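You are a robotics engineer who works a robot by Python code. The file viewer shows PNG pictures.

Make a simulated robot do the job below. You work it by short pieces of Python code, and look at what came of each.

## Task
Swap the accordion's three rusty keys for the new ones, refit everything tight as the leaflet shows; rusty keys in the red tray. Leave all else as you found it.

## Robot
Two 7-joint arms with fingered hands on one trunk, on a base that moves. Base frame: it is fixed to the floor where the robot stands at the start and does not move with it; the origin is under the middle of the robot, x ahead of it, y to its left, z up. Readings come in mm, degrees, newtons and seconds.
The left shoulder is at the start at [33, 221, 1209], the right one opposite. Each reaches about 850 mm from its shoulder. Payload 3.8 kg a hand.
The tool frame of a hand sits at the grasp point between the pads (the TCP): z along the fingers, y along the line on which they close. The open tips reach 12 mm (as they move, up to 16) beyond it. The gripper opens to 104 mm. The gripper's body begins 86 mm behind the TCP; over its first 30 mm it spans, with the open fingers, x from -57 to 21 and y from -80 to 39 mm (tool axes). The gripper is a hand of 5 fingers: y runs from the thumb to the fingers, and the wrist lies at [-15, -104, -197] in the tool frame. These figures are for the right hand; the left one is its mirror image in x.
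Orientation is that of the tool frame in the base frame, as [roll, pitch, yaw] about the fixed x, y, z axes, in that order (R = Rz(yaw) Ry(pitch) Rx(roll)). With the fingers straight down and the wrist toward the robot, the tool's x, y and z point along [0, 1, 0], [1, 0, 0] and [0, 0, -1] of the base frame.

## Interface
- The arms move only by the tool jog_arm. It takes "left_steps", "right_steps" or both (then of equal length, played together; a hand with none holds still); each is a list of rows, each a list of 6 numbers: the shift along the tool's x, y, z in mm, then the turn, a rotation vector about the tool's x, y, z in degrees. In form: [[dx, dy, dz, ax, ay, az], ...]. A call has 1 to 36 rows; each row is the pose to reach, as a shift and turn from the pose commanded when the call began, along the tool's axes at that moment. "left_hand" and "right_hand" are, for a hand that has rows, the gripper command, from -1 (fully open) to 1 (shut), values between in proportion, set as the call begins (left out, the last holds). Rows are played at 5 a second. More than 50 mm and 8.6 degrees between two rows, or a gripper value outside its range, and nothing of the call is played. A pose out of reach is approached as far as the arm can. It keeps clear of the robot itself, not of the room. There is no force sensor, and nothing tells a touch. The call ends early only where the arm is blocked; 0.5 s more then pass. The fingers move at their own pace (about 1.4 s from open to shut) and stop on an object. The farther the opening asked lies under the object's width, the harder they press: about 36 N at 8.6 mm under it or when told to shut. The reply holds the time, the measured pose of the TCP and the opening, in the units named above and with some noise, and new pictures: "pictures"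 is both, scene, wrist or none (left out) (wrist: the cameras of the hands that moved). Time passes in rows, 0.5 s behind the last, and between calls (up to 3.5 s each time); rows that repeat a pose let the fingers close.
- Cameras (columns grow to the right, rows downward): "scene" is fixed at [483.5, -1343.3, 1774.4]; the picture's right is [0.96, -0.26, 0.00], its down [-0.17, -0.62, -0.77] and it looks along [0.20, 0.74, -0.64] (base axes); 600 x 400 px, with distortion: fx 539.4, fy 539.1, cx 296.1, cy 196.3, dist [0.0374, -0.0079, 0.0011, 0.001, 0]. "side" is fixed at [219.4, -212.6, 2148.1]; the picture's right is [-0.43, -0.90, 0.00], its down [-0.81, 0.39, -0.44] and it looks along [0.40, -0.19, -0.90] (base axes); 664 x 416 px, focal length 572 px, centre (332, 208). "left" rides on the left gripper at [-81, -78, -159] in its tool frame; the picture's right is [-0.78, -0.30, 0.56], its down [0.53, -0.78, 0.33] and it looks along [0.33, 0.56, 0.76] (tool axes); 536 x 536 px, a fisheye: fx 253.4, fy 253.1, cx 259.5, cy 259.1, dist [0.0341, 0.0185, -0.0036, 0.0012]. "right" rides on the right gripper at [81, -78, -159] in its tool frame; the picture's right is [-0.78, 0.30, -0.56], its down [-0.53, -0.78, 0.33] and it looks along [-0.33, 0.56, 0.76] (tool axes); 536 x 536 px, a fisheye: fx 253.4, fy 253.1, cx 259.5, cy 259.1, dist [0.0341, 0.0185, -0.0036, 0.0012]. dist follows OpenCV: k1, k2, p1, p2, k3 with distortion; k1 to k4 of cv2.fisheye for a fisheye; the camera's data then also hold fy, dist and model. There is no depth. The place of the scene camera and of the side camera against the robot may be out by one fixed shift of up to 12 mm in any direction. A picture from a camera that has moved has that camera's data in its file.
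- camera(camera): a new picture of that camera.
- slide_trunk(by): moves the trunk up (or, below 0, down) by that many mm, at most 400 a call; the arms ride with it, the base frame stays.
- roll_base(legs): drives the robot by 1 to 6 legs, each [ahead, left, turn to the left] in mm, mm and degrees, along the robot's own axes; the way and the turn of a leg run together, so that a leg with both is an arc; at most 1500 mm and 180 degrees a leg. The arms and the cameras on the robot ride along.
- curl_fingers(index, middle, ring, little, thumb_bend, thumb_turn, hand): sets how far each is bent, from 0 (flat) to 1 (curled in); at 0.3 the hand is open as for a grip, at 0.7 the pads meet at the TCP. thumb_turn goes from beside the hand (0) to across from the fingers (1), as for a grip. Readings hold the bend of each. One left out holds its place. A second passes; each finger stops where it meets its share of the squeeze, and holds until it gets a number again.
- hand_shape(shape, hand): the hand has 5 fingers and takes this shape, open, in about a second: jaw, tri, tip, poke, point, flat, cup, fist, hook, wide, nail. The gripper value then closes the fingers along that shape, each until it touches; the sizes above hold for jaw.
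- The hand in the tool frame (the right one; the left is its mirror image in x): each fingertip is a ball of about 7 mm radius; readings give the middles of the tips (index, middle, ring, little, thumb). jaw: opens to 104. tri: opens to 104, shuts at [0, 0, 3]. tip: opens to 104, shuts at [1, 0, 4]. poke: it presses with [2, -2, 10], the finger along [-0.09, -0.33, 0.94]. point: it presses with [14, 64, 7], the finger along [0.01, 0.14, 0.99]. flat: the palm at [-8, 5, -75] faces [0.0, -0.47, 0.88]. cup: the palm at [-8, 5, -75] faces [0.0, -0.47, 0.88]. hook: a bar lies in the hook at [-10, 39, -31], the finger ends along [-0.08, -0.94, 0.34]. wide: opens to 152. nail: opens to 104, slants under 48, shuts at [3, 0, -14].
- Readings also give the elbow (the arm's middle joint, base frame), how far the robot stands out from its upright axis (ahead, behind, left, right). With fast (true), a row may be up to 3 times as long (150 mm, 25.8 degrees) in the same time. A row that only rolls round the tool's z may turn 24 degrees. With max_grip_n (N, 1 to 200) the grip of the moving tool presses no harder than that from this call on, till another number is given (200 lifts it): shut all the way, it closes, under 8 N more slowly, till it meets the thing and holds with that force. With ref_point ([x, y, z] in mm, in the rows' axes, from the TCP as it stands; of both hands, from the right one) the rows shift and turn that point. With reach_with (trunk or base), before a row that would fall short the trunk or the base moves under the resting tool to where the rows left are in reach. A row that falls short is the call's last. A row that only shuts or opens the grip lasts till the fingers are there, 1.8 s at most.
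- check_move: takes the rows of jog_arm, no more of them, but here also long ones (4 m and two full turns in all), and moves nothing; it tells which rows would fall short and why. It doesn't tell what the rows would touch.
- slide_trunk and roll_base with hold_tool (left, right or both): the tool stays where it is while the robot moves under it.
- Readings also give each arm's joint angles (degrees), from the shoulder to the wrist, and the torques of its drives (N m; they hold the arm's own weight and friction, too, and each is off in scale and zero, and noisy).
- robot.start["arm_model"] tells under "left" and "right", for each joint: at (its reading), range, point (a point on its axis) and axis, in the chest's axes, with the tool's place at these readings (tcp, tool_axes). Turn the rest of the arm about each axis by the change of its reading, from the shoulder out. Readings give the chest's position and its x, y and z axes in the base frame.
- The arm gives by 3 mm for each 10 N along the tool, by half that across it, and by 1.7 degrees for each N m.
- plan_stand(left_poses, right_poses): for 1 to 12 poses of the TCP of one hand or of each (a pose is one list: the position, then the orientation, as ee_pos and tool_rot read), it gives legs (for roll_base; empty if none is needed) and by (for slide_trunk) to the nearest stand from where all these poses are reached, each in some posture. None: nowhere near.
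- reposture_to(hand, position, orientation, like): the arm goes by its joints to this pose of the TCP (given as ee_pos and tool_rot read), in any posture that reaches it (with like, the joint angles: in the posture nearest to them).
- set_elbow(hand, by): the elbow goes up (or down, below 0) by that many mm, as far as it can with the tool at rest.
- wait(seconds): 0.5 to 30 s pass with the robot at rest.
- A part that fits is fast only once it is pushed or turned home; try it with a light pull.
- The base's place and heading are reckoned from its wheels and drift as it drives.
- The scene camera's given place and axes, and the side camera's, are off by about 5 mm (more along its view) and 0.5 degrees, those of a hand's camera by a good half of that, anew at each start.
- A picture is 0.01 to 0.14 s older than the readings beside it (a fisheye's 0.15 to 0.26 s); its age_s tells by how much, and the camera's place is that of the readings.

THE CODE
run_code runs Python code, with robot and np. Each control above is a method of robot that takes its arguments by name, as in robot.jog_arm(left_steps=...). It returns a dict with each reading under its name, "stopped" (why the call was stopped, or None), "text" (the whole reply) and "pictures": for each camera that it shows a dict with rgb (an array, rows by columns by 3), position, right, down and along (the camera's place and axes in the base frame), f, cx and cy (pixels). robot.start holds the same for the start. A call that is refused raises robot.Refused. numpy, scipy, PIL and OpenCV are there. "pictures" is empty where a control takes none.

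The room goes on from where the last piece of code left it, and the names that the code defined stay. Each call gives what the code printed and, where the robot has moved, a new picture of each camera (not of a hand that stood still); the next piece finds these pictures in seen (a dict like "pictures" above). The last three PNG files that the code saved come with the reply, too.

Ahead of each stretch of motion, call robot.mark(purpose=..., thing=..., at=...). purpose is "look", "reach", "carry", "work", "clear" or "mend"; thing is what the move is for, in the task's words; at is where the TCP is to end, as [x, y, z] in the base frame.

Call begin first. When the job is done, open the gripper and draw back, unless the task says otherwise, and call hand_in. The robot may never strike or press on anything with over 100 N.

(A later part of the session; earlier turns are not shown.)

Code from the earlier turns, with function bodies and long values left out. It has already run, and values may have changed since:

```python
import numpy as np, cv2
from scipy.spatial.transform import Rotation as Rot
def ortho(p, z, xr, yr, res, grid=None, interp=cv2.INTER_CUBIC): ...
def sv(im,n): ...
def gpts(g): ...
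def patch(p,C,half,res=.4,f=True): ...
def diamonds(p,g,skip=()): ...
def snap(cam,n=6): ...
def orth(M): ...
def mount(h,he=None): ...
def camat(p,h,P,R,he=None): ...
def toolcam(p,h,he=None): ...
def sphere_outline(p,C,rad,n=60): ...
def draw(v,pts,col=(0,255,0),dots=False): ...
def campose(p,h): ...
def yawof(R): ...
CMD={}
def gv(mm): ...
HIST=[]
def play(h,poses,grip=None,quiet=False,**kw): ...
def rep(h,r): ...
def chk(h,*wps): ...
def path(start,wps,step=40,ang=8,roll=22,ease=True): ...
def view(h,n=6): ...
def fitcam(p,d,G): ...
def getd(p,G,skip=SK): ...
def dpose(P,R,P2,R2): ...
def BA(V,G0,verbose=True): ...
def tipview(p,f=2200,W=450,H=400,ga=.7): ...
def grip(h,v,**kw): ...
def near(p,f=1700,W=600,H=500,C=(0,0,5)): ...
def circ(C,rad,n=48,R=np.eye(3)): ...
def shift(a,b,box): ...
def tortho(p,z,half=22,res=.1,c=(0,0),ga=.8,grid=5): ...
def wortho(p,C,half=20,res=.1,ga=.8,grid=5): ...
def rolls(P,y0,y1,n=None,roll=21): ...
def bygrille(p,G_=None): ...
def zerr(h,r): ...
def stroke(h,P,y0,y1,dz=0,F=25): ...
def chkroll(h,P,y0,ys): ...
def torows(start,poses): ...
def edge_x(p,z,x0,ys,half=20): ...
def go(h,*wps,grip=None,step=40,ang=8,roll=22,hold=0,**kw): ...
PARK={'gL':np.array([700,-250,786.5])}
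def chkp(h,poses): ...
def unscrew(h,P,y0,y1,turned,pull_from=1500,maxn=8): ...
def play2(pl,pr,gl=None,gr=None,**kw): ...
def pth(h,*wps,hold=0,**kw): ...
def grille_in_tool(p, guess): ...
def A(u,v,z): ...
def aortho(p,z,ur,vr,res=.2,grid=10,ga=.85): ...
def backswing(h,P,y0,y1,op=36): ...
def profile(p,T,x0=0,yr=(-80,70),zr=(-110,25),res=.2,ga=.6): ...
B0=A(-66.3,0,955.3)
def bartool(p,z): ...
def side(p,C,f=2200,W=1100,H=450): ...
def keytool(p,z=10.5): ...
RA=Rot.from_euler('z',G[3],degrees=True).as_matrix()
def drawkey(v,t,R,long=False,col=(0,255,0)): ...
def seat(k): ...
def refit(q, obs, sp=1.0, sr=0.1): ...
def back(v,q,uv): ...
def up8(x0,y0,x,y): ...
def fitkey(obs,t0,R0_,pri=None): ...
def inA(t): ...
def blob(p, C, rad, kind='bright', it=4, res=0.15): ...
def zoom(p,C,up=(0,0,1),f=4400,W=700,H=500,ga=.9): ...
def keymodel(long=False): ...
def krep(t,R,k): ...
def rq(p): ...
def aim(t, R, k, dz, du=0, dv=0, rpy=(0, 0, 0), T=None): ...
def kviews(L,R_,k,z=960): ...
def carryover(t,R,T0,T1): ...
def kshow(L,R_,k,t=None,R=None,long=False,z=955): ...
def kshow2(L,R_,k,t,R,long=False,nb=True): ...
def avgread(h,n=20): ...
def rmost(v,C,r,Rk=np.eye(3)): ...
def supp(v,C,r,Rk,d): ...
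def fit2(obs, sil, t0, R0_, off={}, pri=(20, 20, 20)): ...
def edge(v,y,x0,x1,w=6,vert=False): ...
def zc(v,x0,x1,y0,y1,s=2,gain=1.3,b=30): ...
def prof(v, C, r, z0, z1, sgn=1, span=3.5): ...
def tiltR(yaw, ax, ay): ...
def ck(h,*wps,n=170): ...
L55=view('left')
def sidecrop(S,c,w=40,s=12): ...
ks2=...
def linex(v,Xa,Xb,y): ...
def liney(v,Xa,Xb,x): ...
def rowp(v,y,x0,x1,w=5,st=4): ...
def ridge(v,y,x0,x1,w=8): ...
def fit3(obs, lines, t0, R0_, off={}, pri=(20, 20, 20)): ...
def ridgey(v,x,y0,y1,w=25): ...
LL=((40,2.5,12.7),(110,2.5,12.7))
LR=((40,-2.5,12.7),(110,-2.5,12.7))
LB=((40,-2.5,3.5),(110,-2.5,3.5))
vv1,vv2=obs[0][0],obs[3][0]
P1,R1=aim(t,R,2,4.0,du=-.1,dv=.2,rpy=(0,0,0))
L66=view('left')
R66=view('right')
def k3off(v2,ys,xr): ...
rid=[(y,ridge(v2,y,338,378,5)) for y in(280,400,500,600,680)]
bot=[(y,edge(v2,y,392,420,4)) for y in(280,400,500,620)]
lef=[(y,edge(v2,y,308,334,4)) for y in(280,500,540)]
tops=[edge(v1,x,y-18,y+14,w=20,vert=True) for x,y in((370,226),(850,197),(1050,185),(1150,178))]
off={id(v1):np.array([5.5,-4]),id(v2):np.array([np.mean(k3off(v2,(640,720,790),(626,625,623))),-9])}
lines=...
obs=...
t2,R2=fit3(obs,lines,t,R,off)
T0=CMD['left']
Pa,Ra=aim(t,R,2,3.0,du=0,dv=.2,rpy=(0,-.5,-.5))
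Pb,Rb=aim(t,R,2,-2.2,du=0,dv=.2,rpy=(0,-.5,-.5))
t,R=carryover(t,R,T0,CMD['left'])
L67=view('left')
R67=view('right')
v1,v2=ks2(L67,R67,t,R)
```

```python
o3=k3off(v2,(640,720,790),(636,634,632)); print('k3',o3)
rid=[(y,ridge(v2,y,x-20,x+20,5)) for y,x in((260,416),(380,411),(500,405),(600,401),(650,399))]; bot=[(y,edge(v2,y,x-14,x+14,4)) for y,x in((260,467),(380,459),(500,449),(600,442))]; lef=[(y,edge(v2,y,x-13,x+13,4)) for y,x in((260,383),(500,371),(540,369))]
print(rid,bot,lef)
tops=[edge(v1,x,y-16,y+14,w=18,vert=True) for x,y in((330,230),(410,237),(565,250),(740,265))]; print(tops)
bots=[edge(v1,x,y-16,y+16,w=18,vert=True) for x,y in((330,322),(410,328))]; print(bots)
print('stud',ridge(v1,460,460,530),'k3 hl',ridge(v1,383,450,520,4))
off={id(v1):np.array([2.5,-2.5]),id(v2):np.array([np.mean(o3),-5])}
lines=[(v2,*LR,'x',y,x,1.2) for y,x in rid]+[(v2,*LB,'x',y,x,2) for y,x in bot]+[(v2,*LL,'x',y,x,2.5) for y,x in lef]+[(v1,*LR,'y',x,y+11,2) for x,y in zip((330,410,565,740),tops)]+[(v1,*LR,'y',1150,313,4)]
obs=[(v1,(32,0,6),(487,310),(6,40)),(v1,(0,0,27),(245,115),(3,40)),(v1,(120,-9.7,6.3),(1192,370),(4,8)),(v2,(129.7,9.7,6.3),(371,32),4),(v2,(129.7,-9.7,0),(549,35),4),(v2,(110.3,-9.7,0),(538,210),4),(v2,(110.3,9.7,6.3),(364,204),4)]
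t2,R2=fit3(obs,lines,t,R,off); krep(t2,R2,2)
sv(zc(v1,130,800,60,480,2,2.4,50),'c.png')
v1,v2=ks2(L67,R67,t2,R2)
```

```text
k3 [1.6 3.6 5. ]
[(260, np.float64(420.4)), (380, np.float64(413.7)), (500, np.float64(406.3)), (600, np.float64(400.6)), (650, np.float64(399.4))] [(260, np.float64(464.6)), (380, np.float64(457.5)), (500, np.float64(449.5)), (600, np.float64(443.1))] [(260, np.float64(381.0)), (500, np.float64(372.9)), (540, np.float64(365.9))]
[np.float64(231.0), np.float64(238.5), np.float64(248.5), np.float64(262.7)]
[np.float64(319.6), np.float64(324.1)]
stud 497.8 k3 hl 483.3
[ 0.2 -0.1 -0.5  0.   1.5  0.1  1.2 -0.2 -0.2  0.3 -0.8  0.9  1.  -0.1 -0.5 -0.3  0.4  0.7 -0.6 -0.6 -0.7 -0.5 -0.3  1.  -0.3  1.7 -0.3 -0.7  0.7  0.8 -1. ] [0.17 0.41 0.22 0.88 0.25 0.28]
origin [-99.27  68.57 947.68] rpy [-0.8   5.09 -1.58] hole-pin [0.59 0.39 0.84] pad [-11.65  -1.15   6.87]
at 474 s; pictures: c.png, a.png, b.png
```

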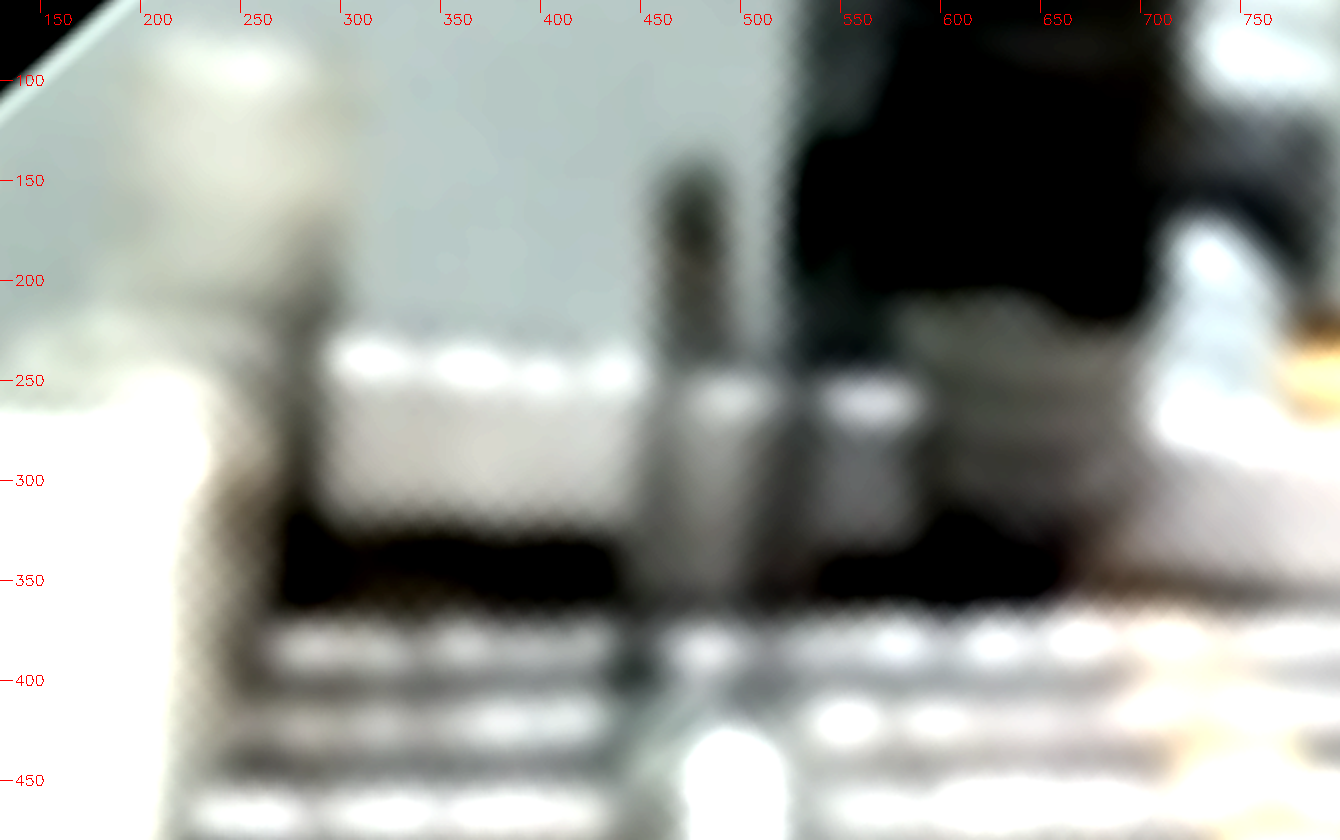

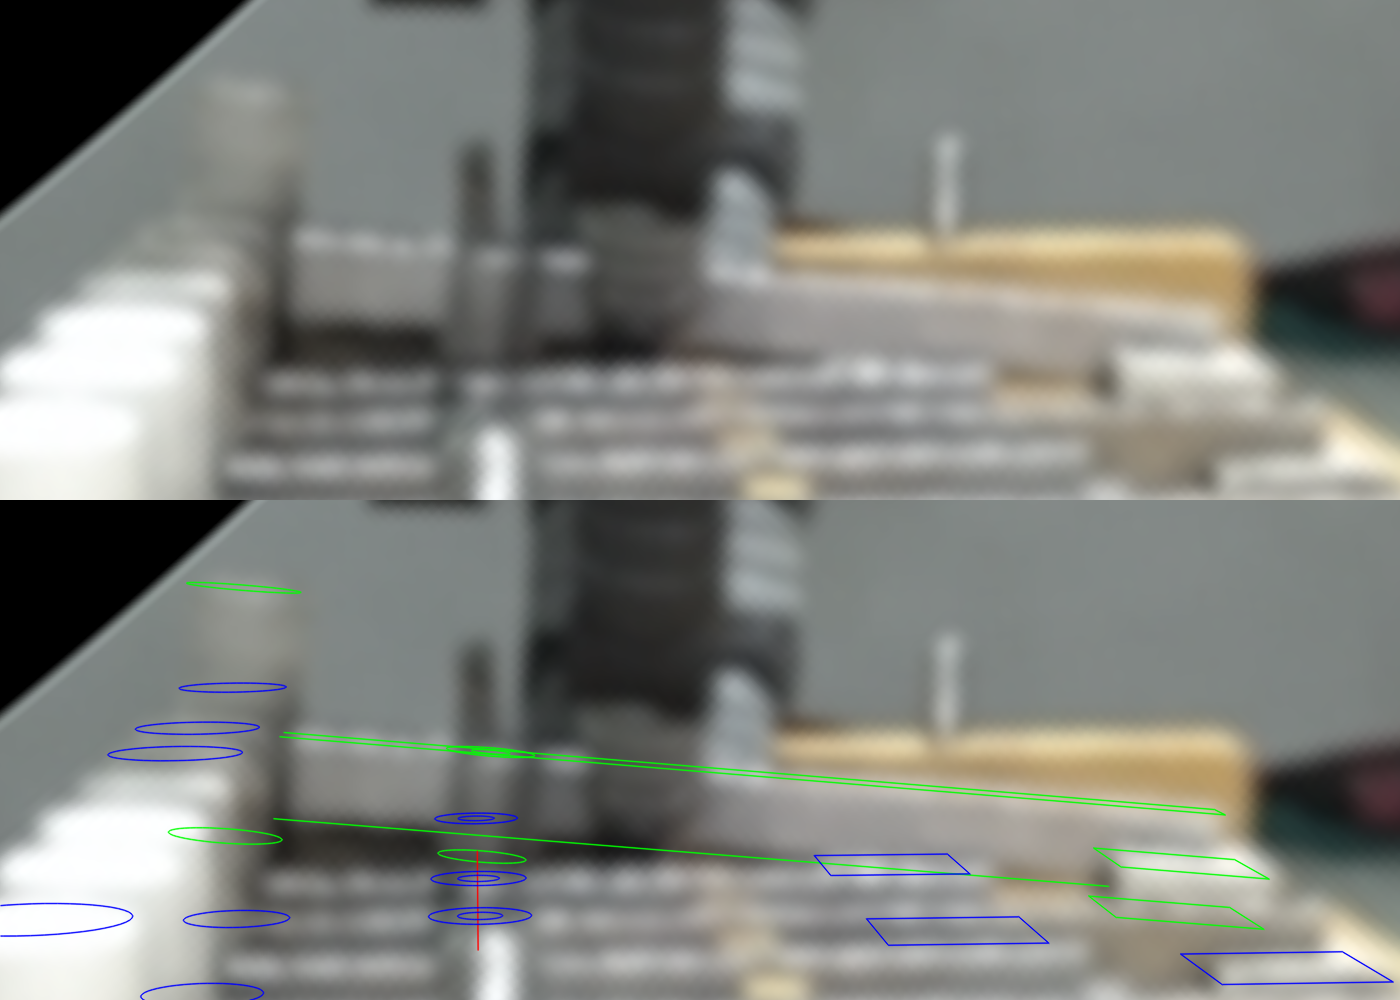

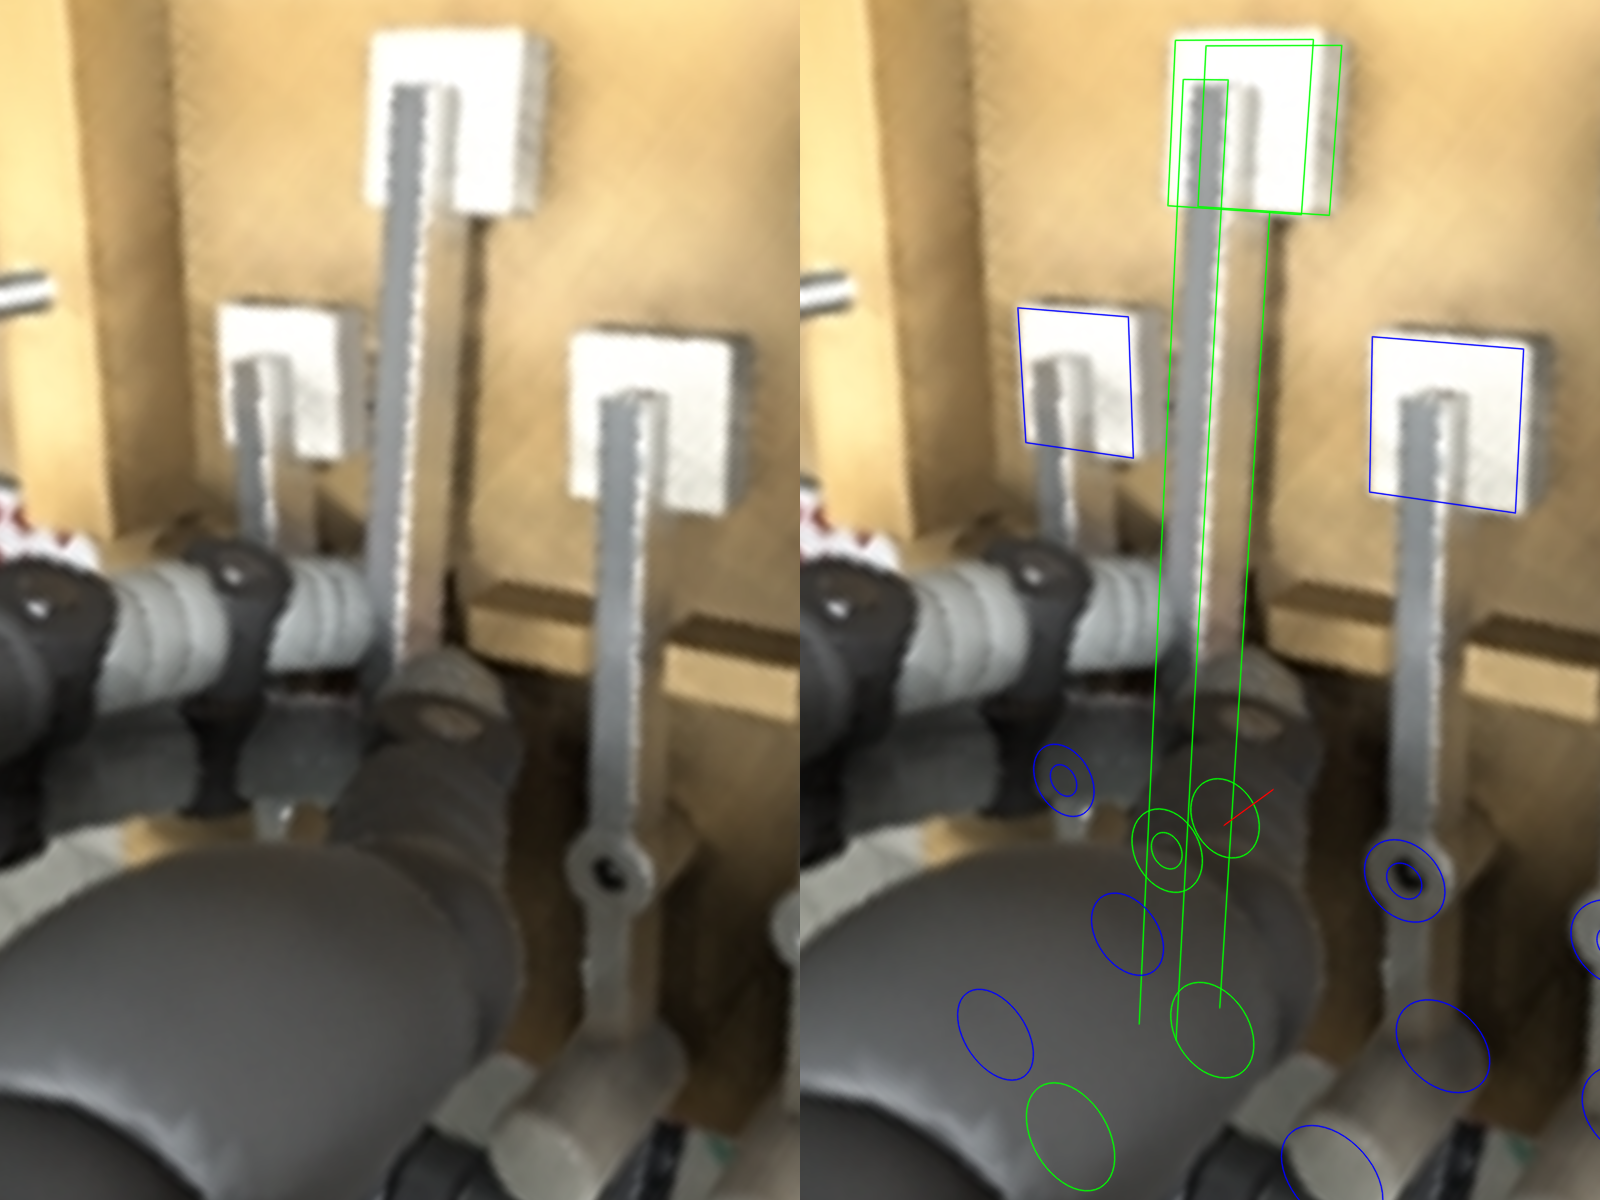

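```python
T0=CMD['left']; d=RA@np.array([-1.2,-.6,0])
robot.mark(purpose='work',thing='new long key',at=[float(x) for x in T0[0]+d])
r=go('left',(T0[0]+d,T0[1],.8),hold=2)
L68=view('left'); R68=view('right')
v1,v2=ks2(L68,R68,t2,R2)
```

```text
l t=474.7 cmd [ 653.  -470.   951.3] yaw 175.3 err [ 0.2 -1.1  1. ] [ 0.1  0.1 -0.1] gap 0.7 tips [[-8.9, 6.7, 3.7], [12.2, 5.1, 3.6], [0.6, -7.5, 3.8]]
at 475 s; pictures: scene, side, a.png, b.png
```

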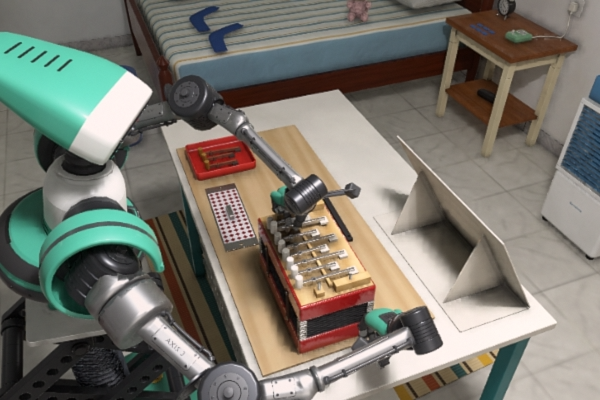

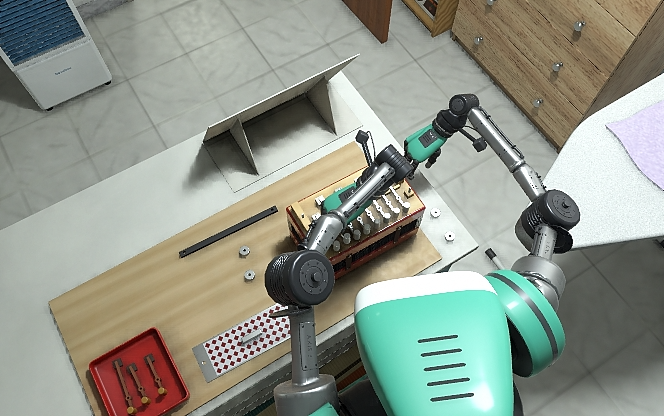

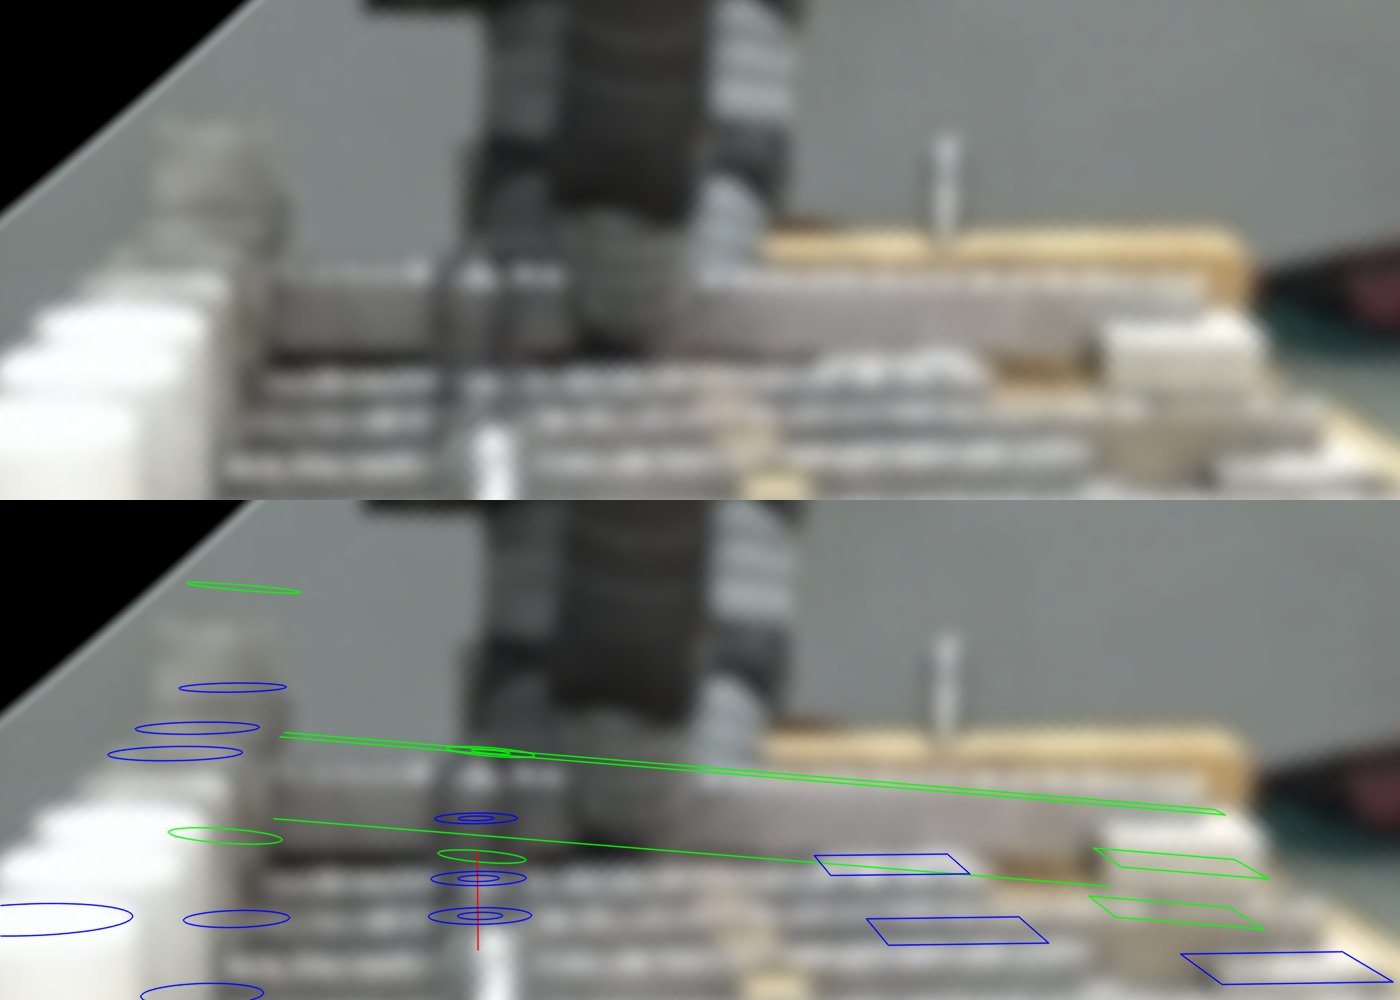

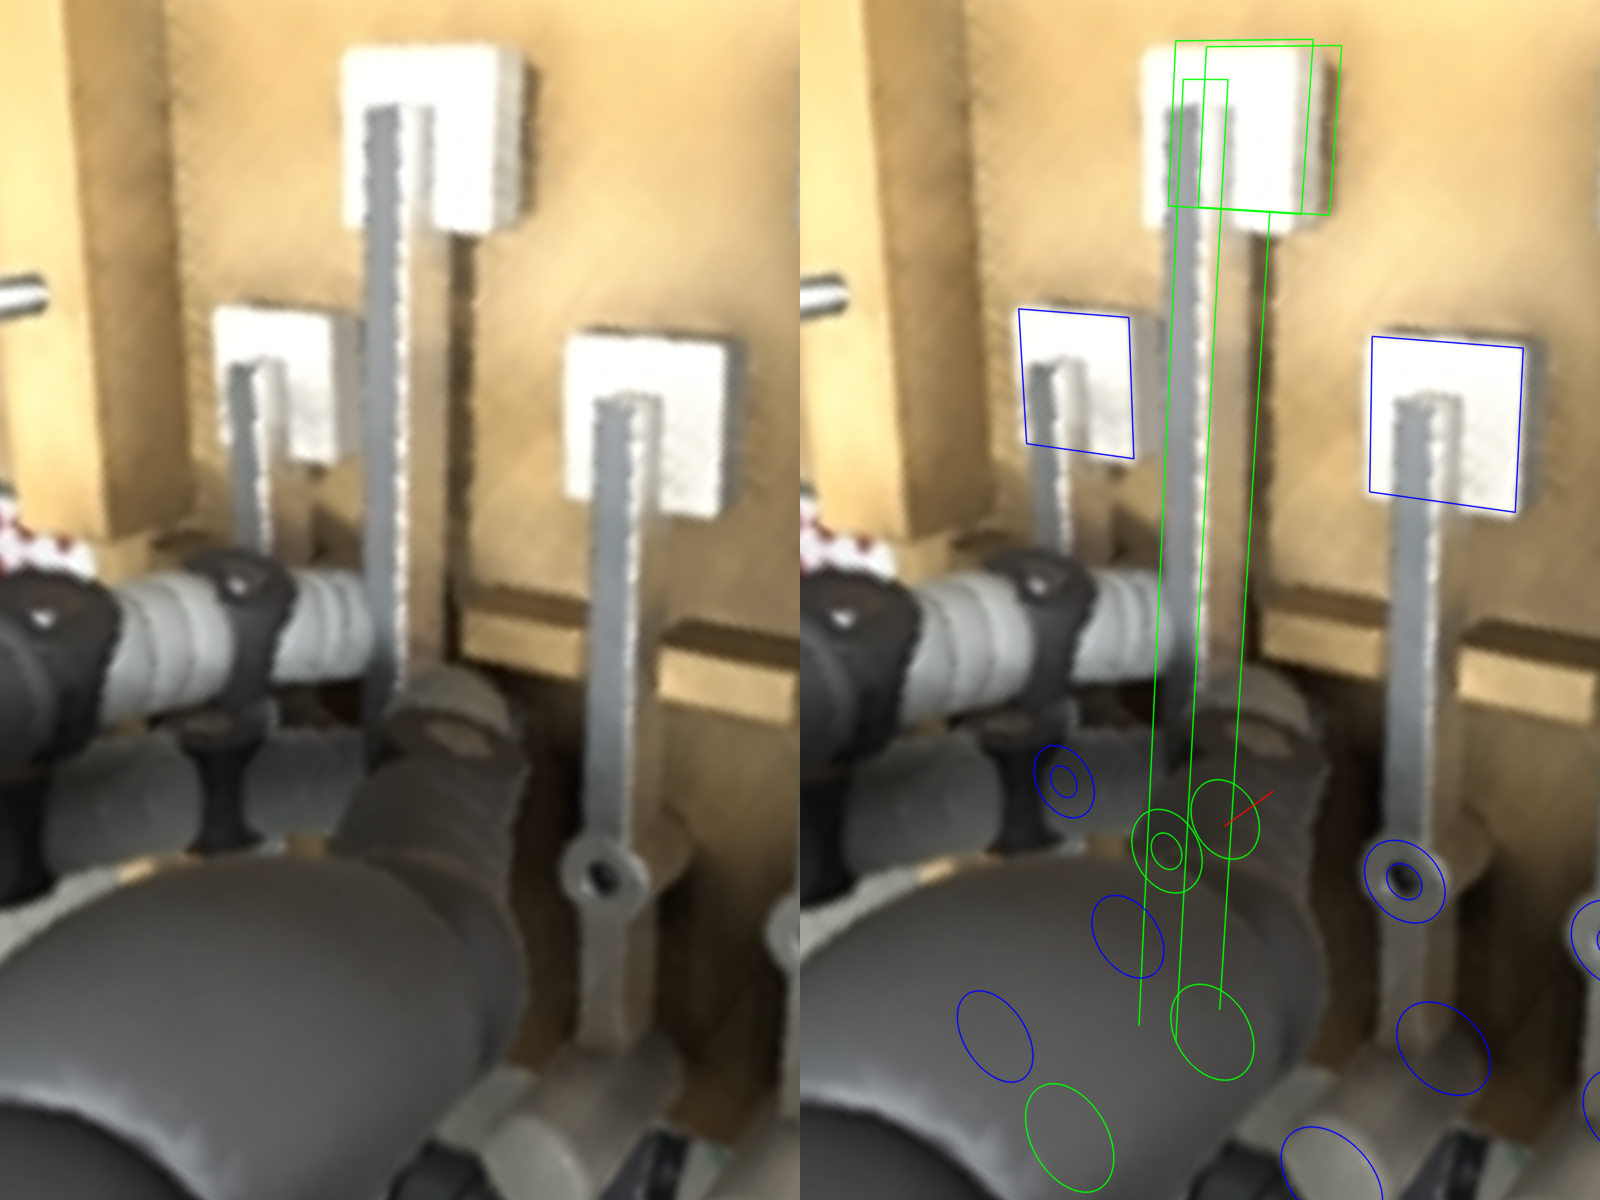

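```python
T0=CMD['left']
r=go('left',(T0[0]+[0,0,-2.2],T0[1],1.2))
r=play('left',[CMD['left']]*2,grip=gv(12))
L69=view('left'); R69=view('right')
v1,v2=ks2(L69,R69,*seat(2))
```

```text
l t=475.2 cmd [ 653.  -470.   949.1] yaw 175.3 err [0.2 0.7 3.3] [ 0.1  0.1 -0.1] gap 0.8 tips [[-8.9, 6.7, 3.7], [11.1, 5.5, 3.1], [0.6, -7.5, 3.8]]
l t=476.7 cmd [ 653.  -470.   949.1] yaw 175.3 err [-0.7 -0.2  1.7] [ 0.1  0.1 -0.2] gap 13.1 tips [[-9.4, 13.3, 3.8], [11.9, 10.9, 3.8], [0.0, -14.6, 3.5]]
at 477 s; pictures: scene, left, side, a.png, b.png
```

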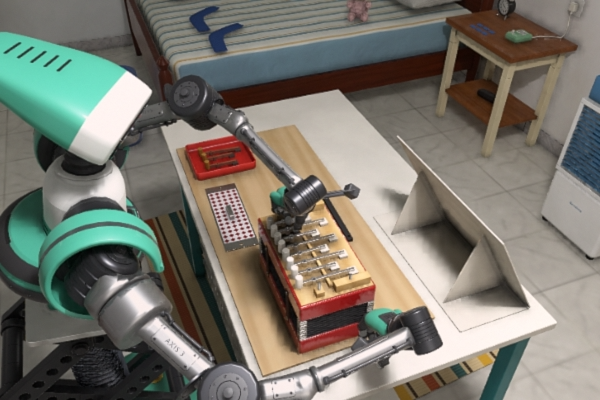

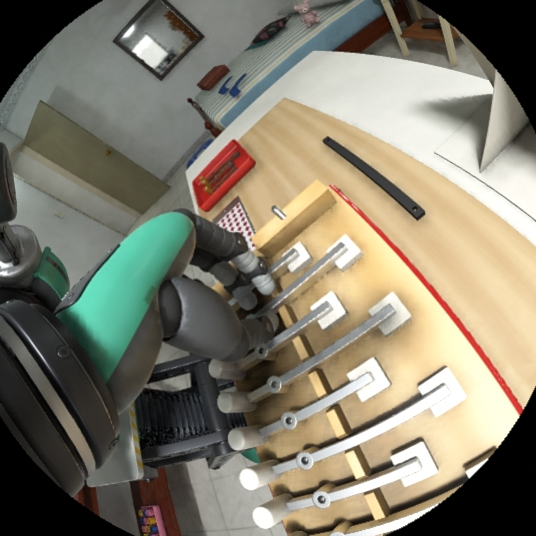

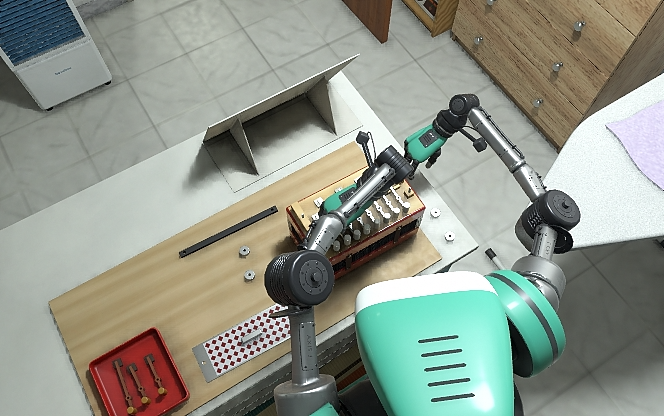

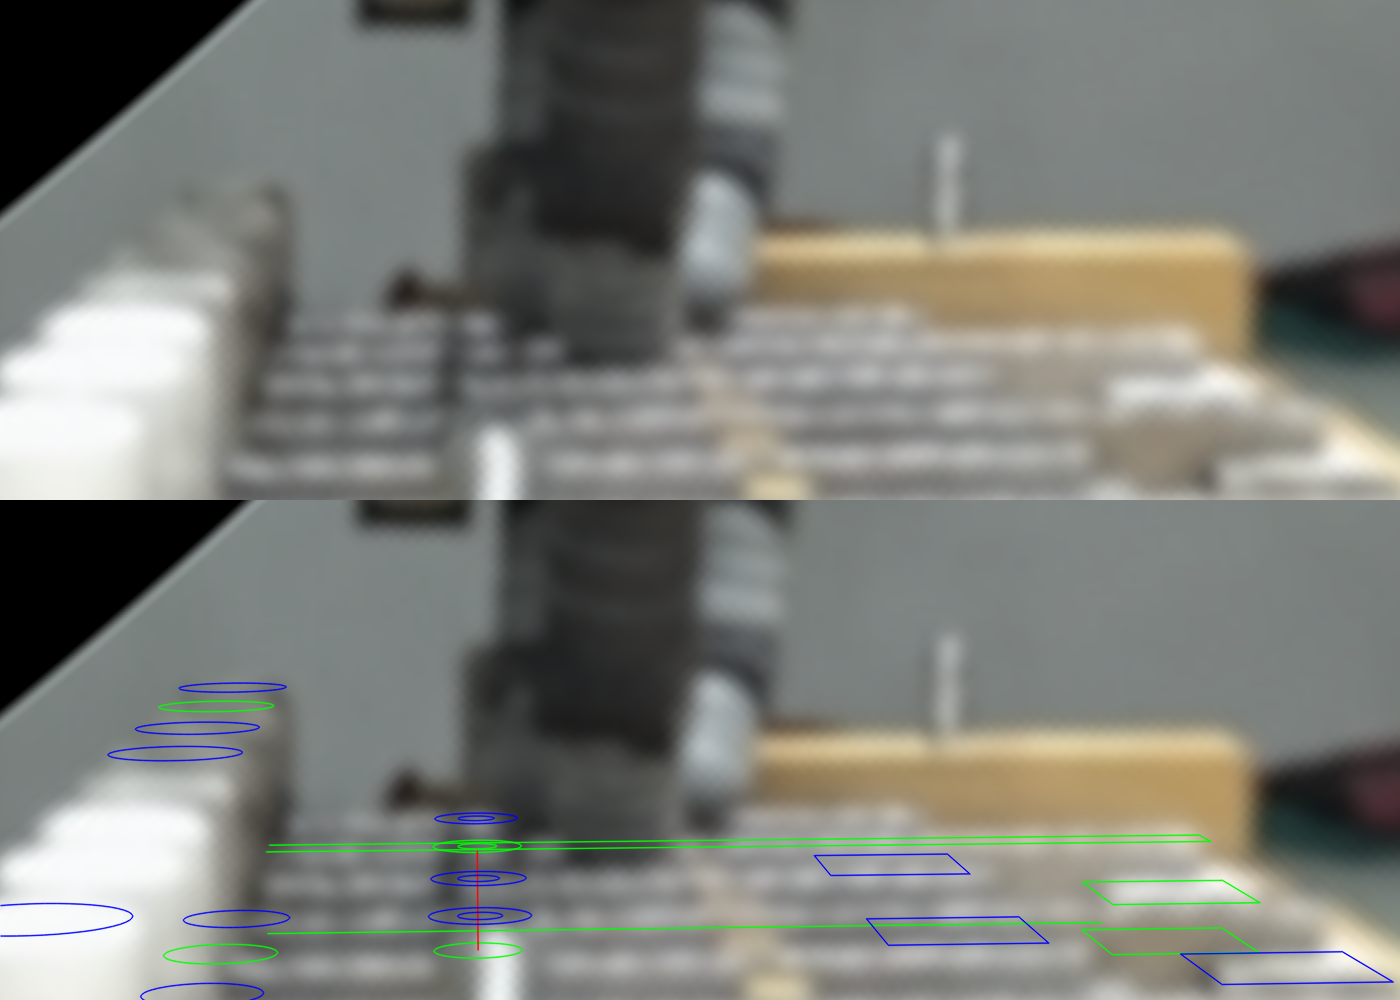

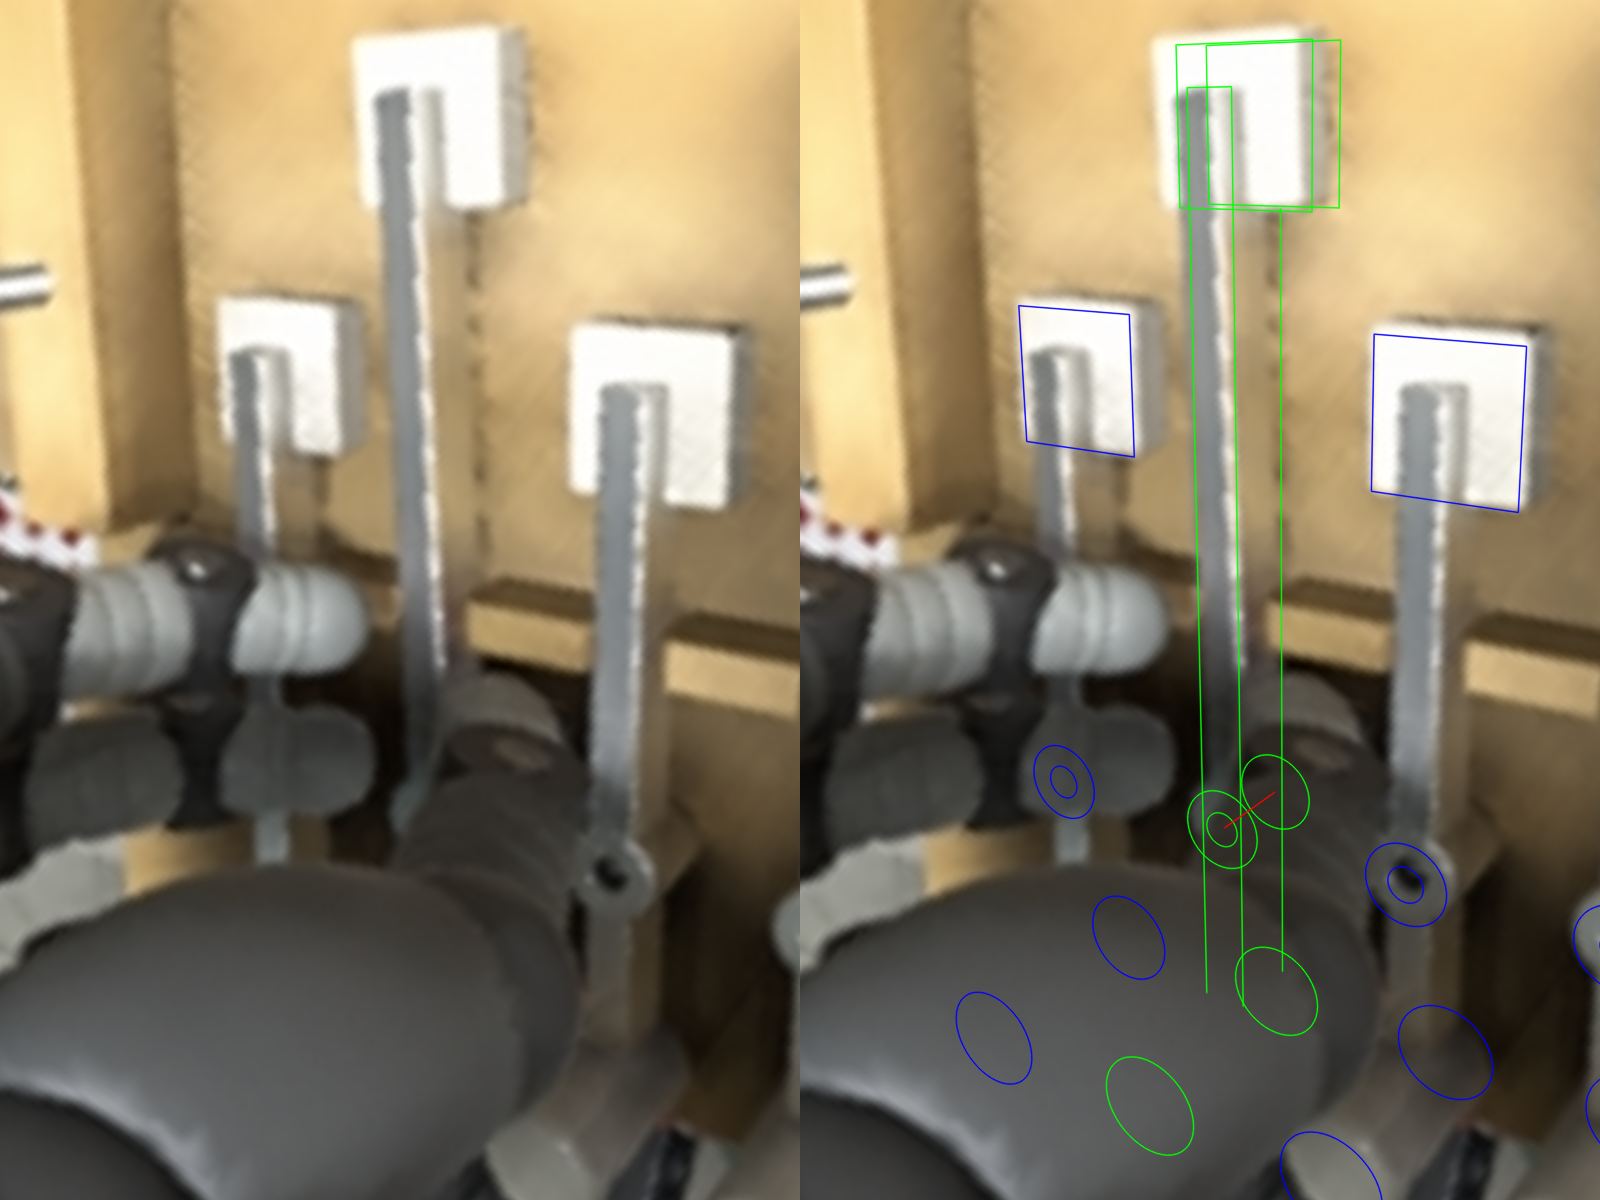

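```python
T0=CMD['left']
robot.mark(purpose='clear',thing='new long key',at=[float(x) for x in T0[0]+[0,0,45]])
r=go('left',(T0[0]+[0,0,12],T0[1],6),(T0[0]+[0,0,45],T0[1],18),(A(-30,110,1005),150,30),hold=1)
L70=view('left'); R70=view('right')
q=camat(L70,'left',*L70['cmd'])
sv(aortho(q,946,(-125,45),(-140,140),.2),'a.png')
q=camat(L70,'left',*L70['cmd']); b=ortho(q,782,(760,900),(-420,-100),.25,20)
q=camat(L55,'left',*L55['cmd']); c=ortho(q,782,(760,900),(-420,-100),.25,20)
sv(np.vstack([b,c]),'b.png')
print(PARK)
```

```text
l t=479.0 cmd [ 672.  -427.6 1005. ] yaw 150.0 err [ 0.7 -0.2  0.8] [0.3 0.1 0.2] gap 13.6 tips [[-9.1, 13.7, 3.7], [9.4, 13.4, 4.6], [0.0, -14.6, 3.5]]
{'gL': array([ 700. , -250. ,  786.5]), 'gR': array([ 545., -752.,  779.]), 'grille': array([ 555., -190.,  784.]), 'bL': array([ 765. , -265. ,  784.5]), 'bR': array([ 620., -757.,  777.]), 'bar': array([ 835. , -258. ,  781.5])}
at 479 s; pictures: scene, left, side, a.png, b.png
```

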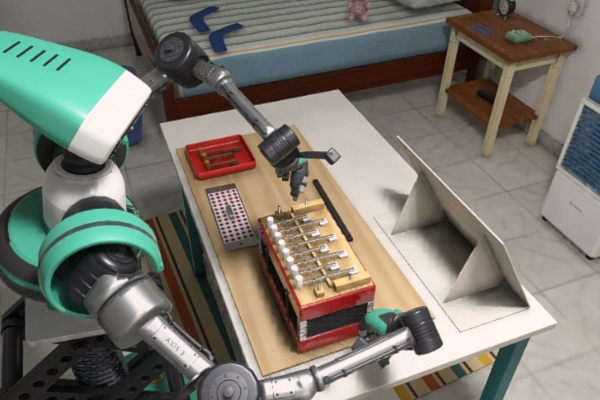

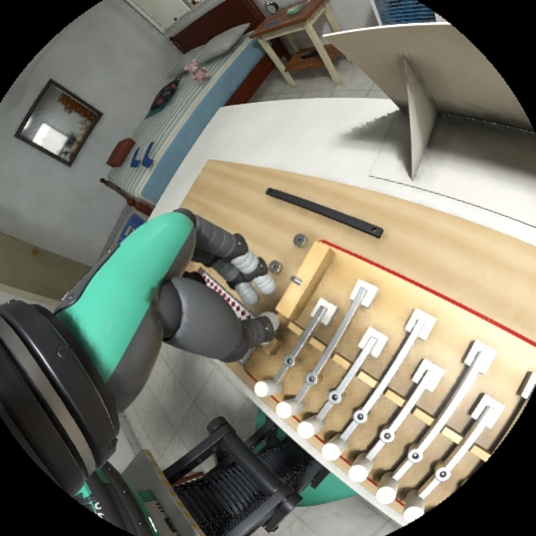

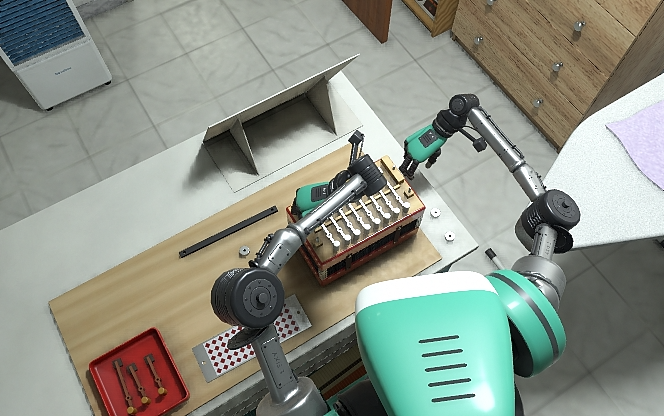

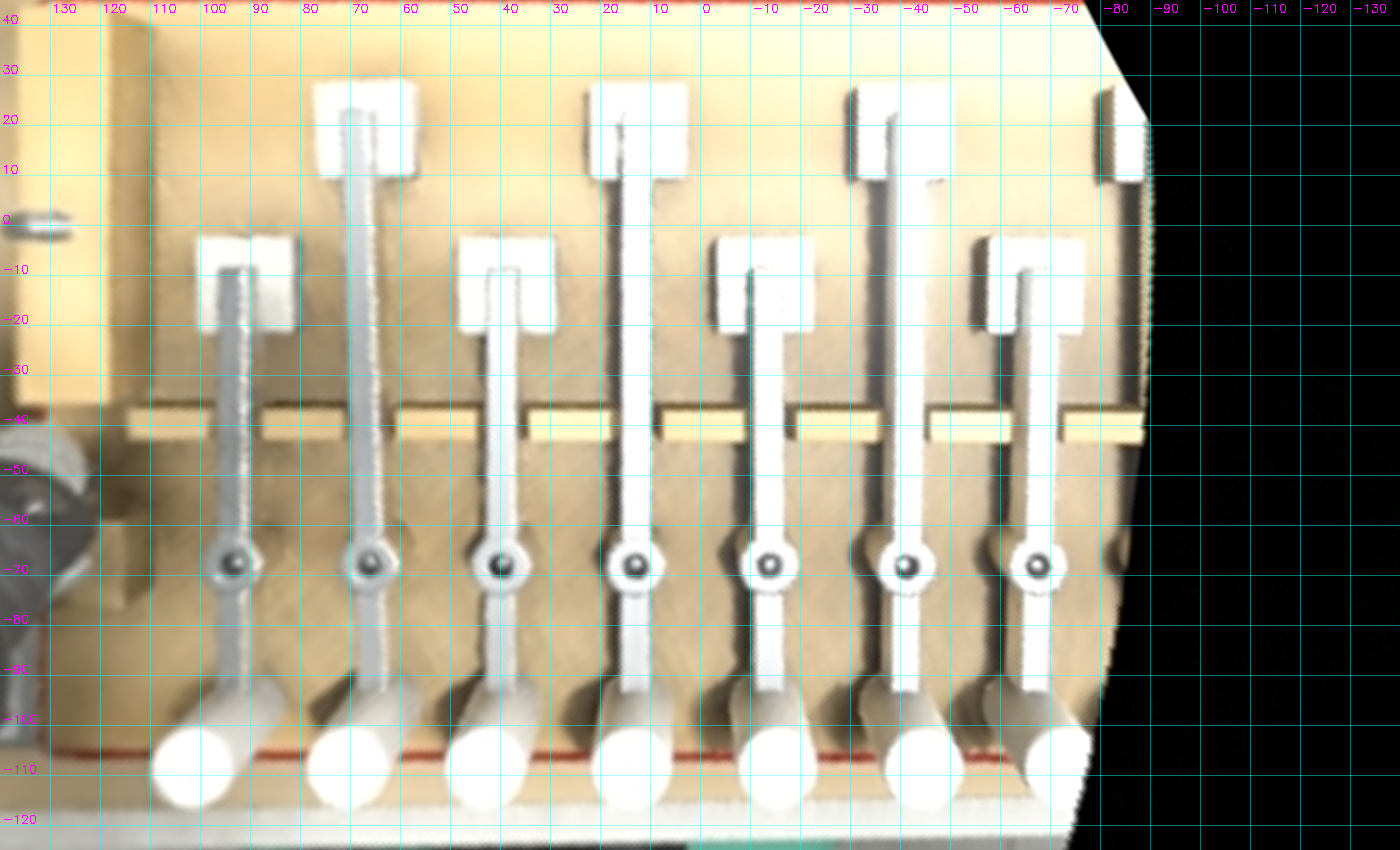

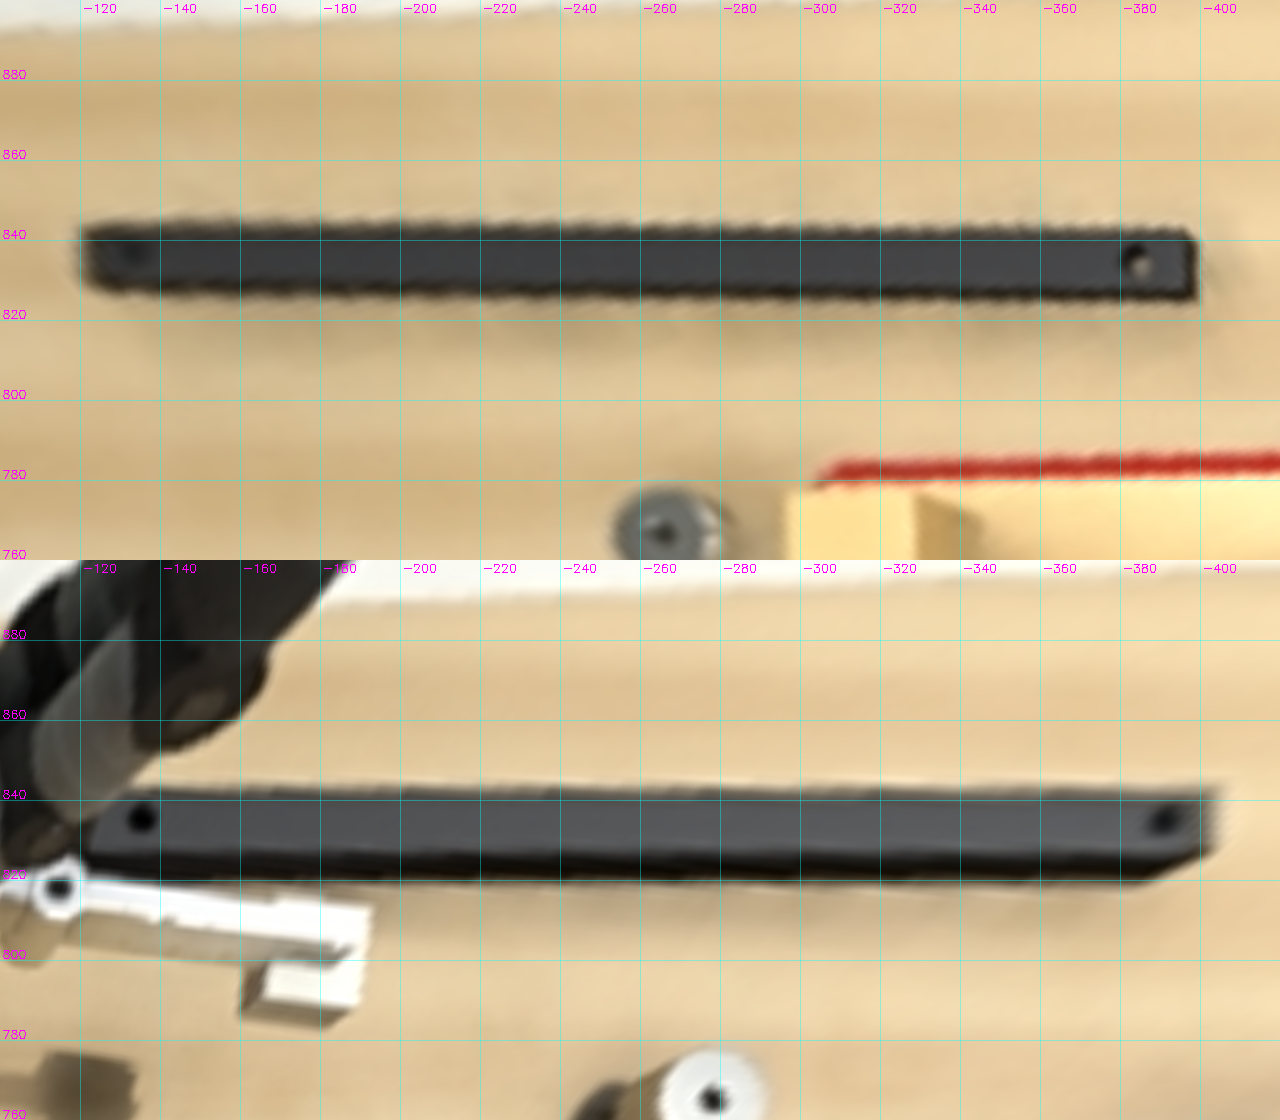

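```python
BP=np.array([835.2,-258.8,781.8]); YB=89.5
ck('left',((780,-300,960),110),(BP+[0,0,40],YB),(BP+[2,0,-1],YB))
for h,ch,r_ in HIST:
    if h=='left' and abs(ch[0][0]-835)<3 and abs(ch[0][1]+258)<3 or (h=='left' and np.linalg.norm(ch[0][:2]-B0[:2])<3): print(r_['clock'],ch[0].round(1),r_['left_finger_gap'],[r_['left_fingertips'][i] for i in(0,1,4)])
robot.mark(purpose='reach',thing='bar',at=[float(x) for x in BP])
r=go('left',((790,-290,975),108,45),(BP+[0,0,70],YB,45),(BP+[0,0,24],YB,22),grip=gv(28),hold=2)
L71=view('left'); q=camat(L71,'left',*L71['cmd']); sv(ortho(q,782.5,(800,870),(-410,-110),.2,10),'a.png')
```

```text
every row is in reach
348.8 [ 638.4 -538.4  955.3] 25.1 [[-9.2, 19.1, 4.7], [9.1, 18.2, 4.0], [0.0, -19.8, 2.8]]
349.9 [ 638.4 -538.4  955.3] 12.1 [[-8.6, 11.6, 4.2], [9.0, 12.6, 3.5], [0.0, -13.8, 1.5]]
351.2 [ 638.4 -538.4  961.3] 10.4 [[-8.6, 11.6, 4.2], [9.4, 11.7, 4.5], [-0.3, -14.4, 2.6]]
353.3 [ 638.4 -538.4 1005.3] 10.7 [[-8.3, 11.4, 3.8], [10.0, 11.0, 3.8], [-0.3, -14.4, 2.6]]
357.0 [ 835. -258.  805.] 10.6 [[-8.0, 10.9, 4.2], [10.0, 11.0, 3.8], [1.2, -13.9, 2.7]]
358.1 [ 835.  -258.   781.5] 10.6 [[-8.0, 10.9, 4.2], [10.0, 11.0, 3.8], [1.2, -13.9, 2.7]]
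359.8 [ 835.  -258.   781.5] 30.8 [[-9.5, 23.1, 3.6], [8.8, 23.1, 4.3], [0.6, -24.0, 3.1]]
l t=482.0 cmd [ 835.2 -258.8  805.8] yaw 89.5 err [1.  0.5 0.3] [0.  0.1 0.2] gap 28.7 tips [[-9.3, 20.6, 3.8], [9.4, 20.7, 4.7], [0.2, -22.9, 2.9]]
at 482 s; pictures: scene, left, side, a.png
```

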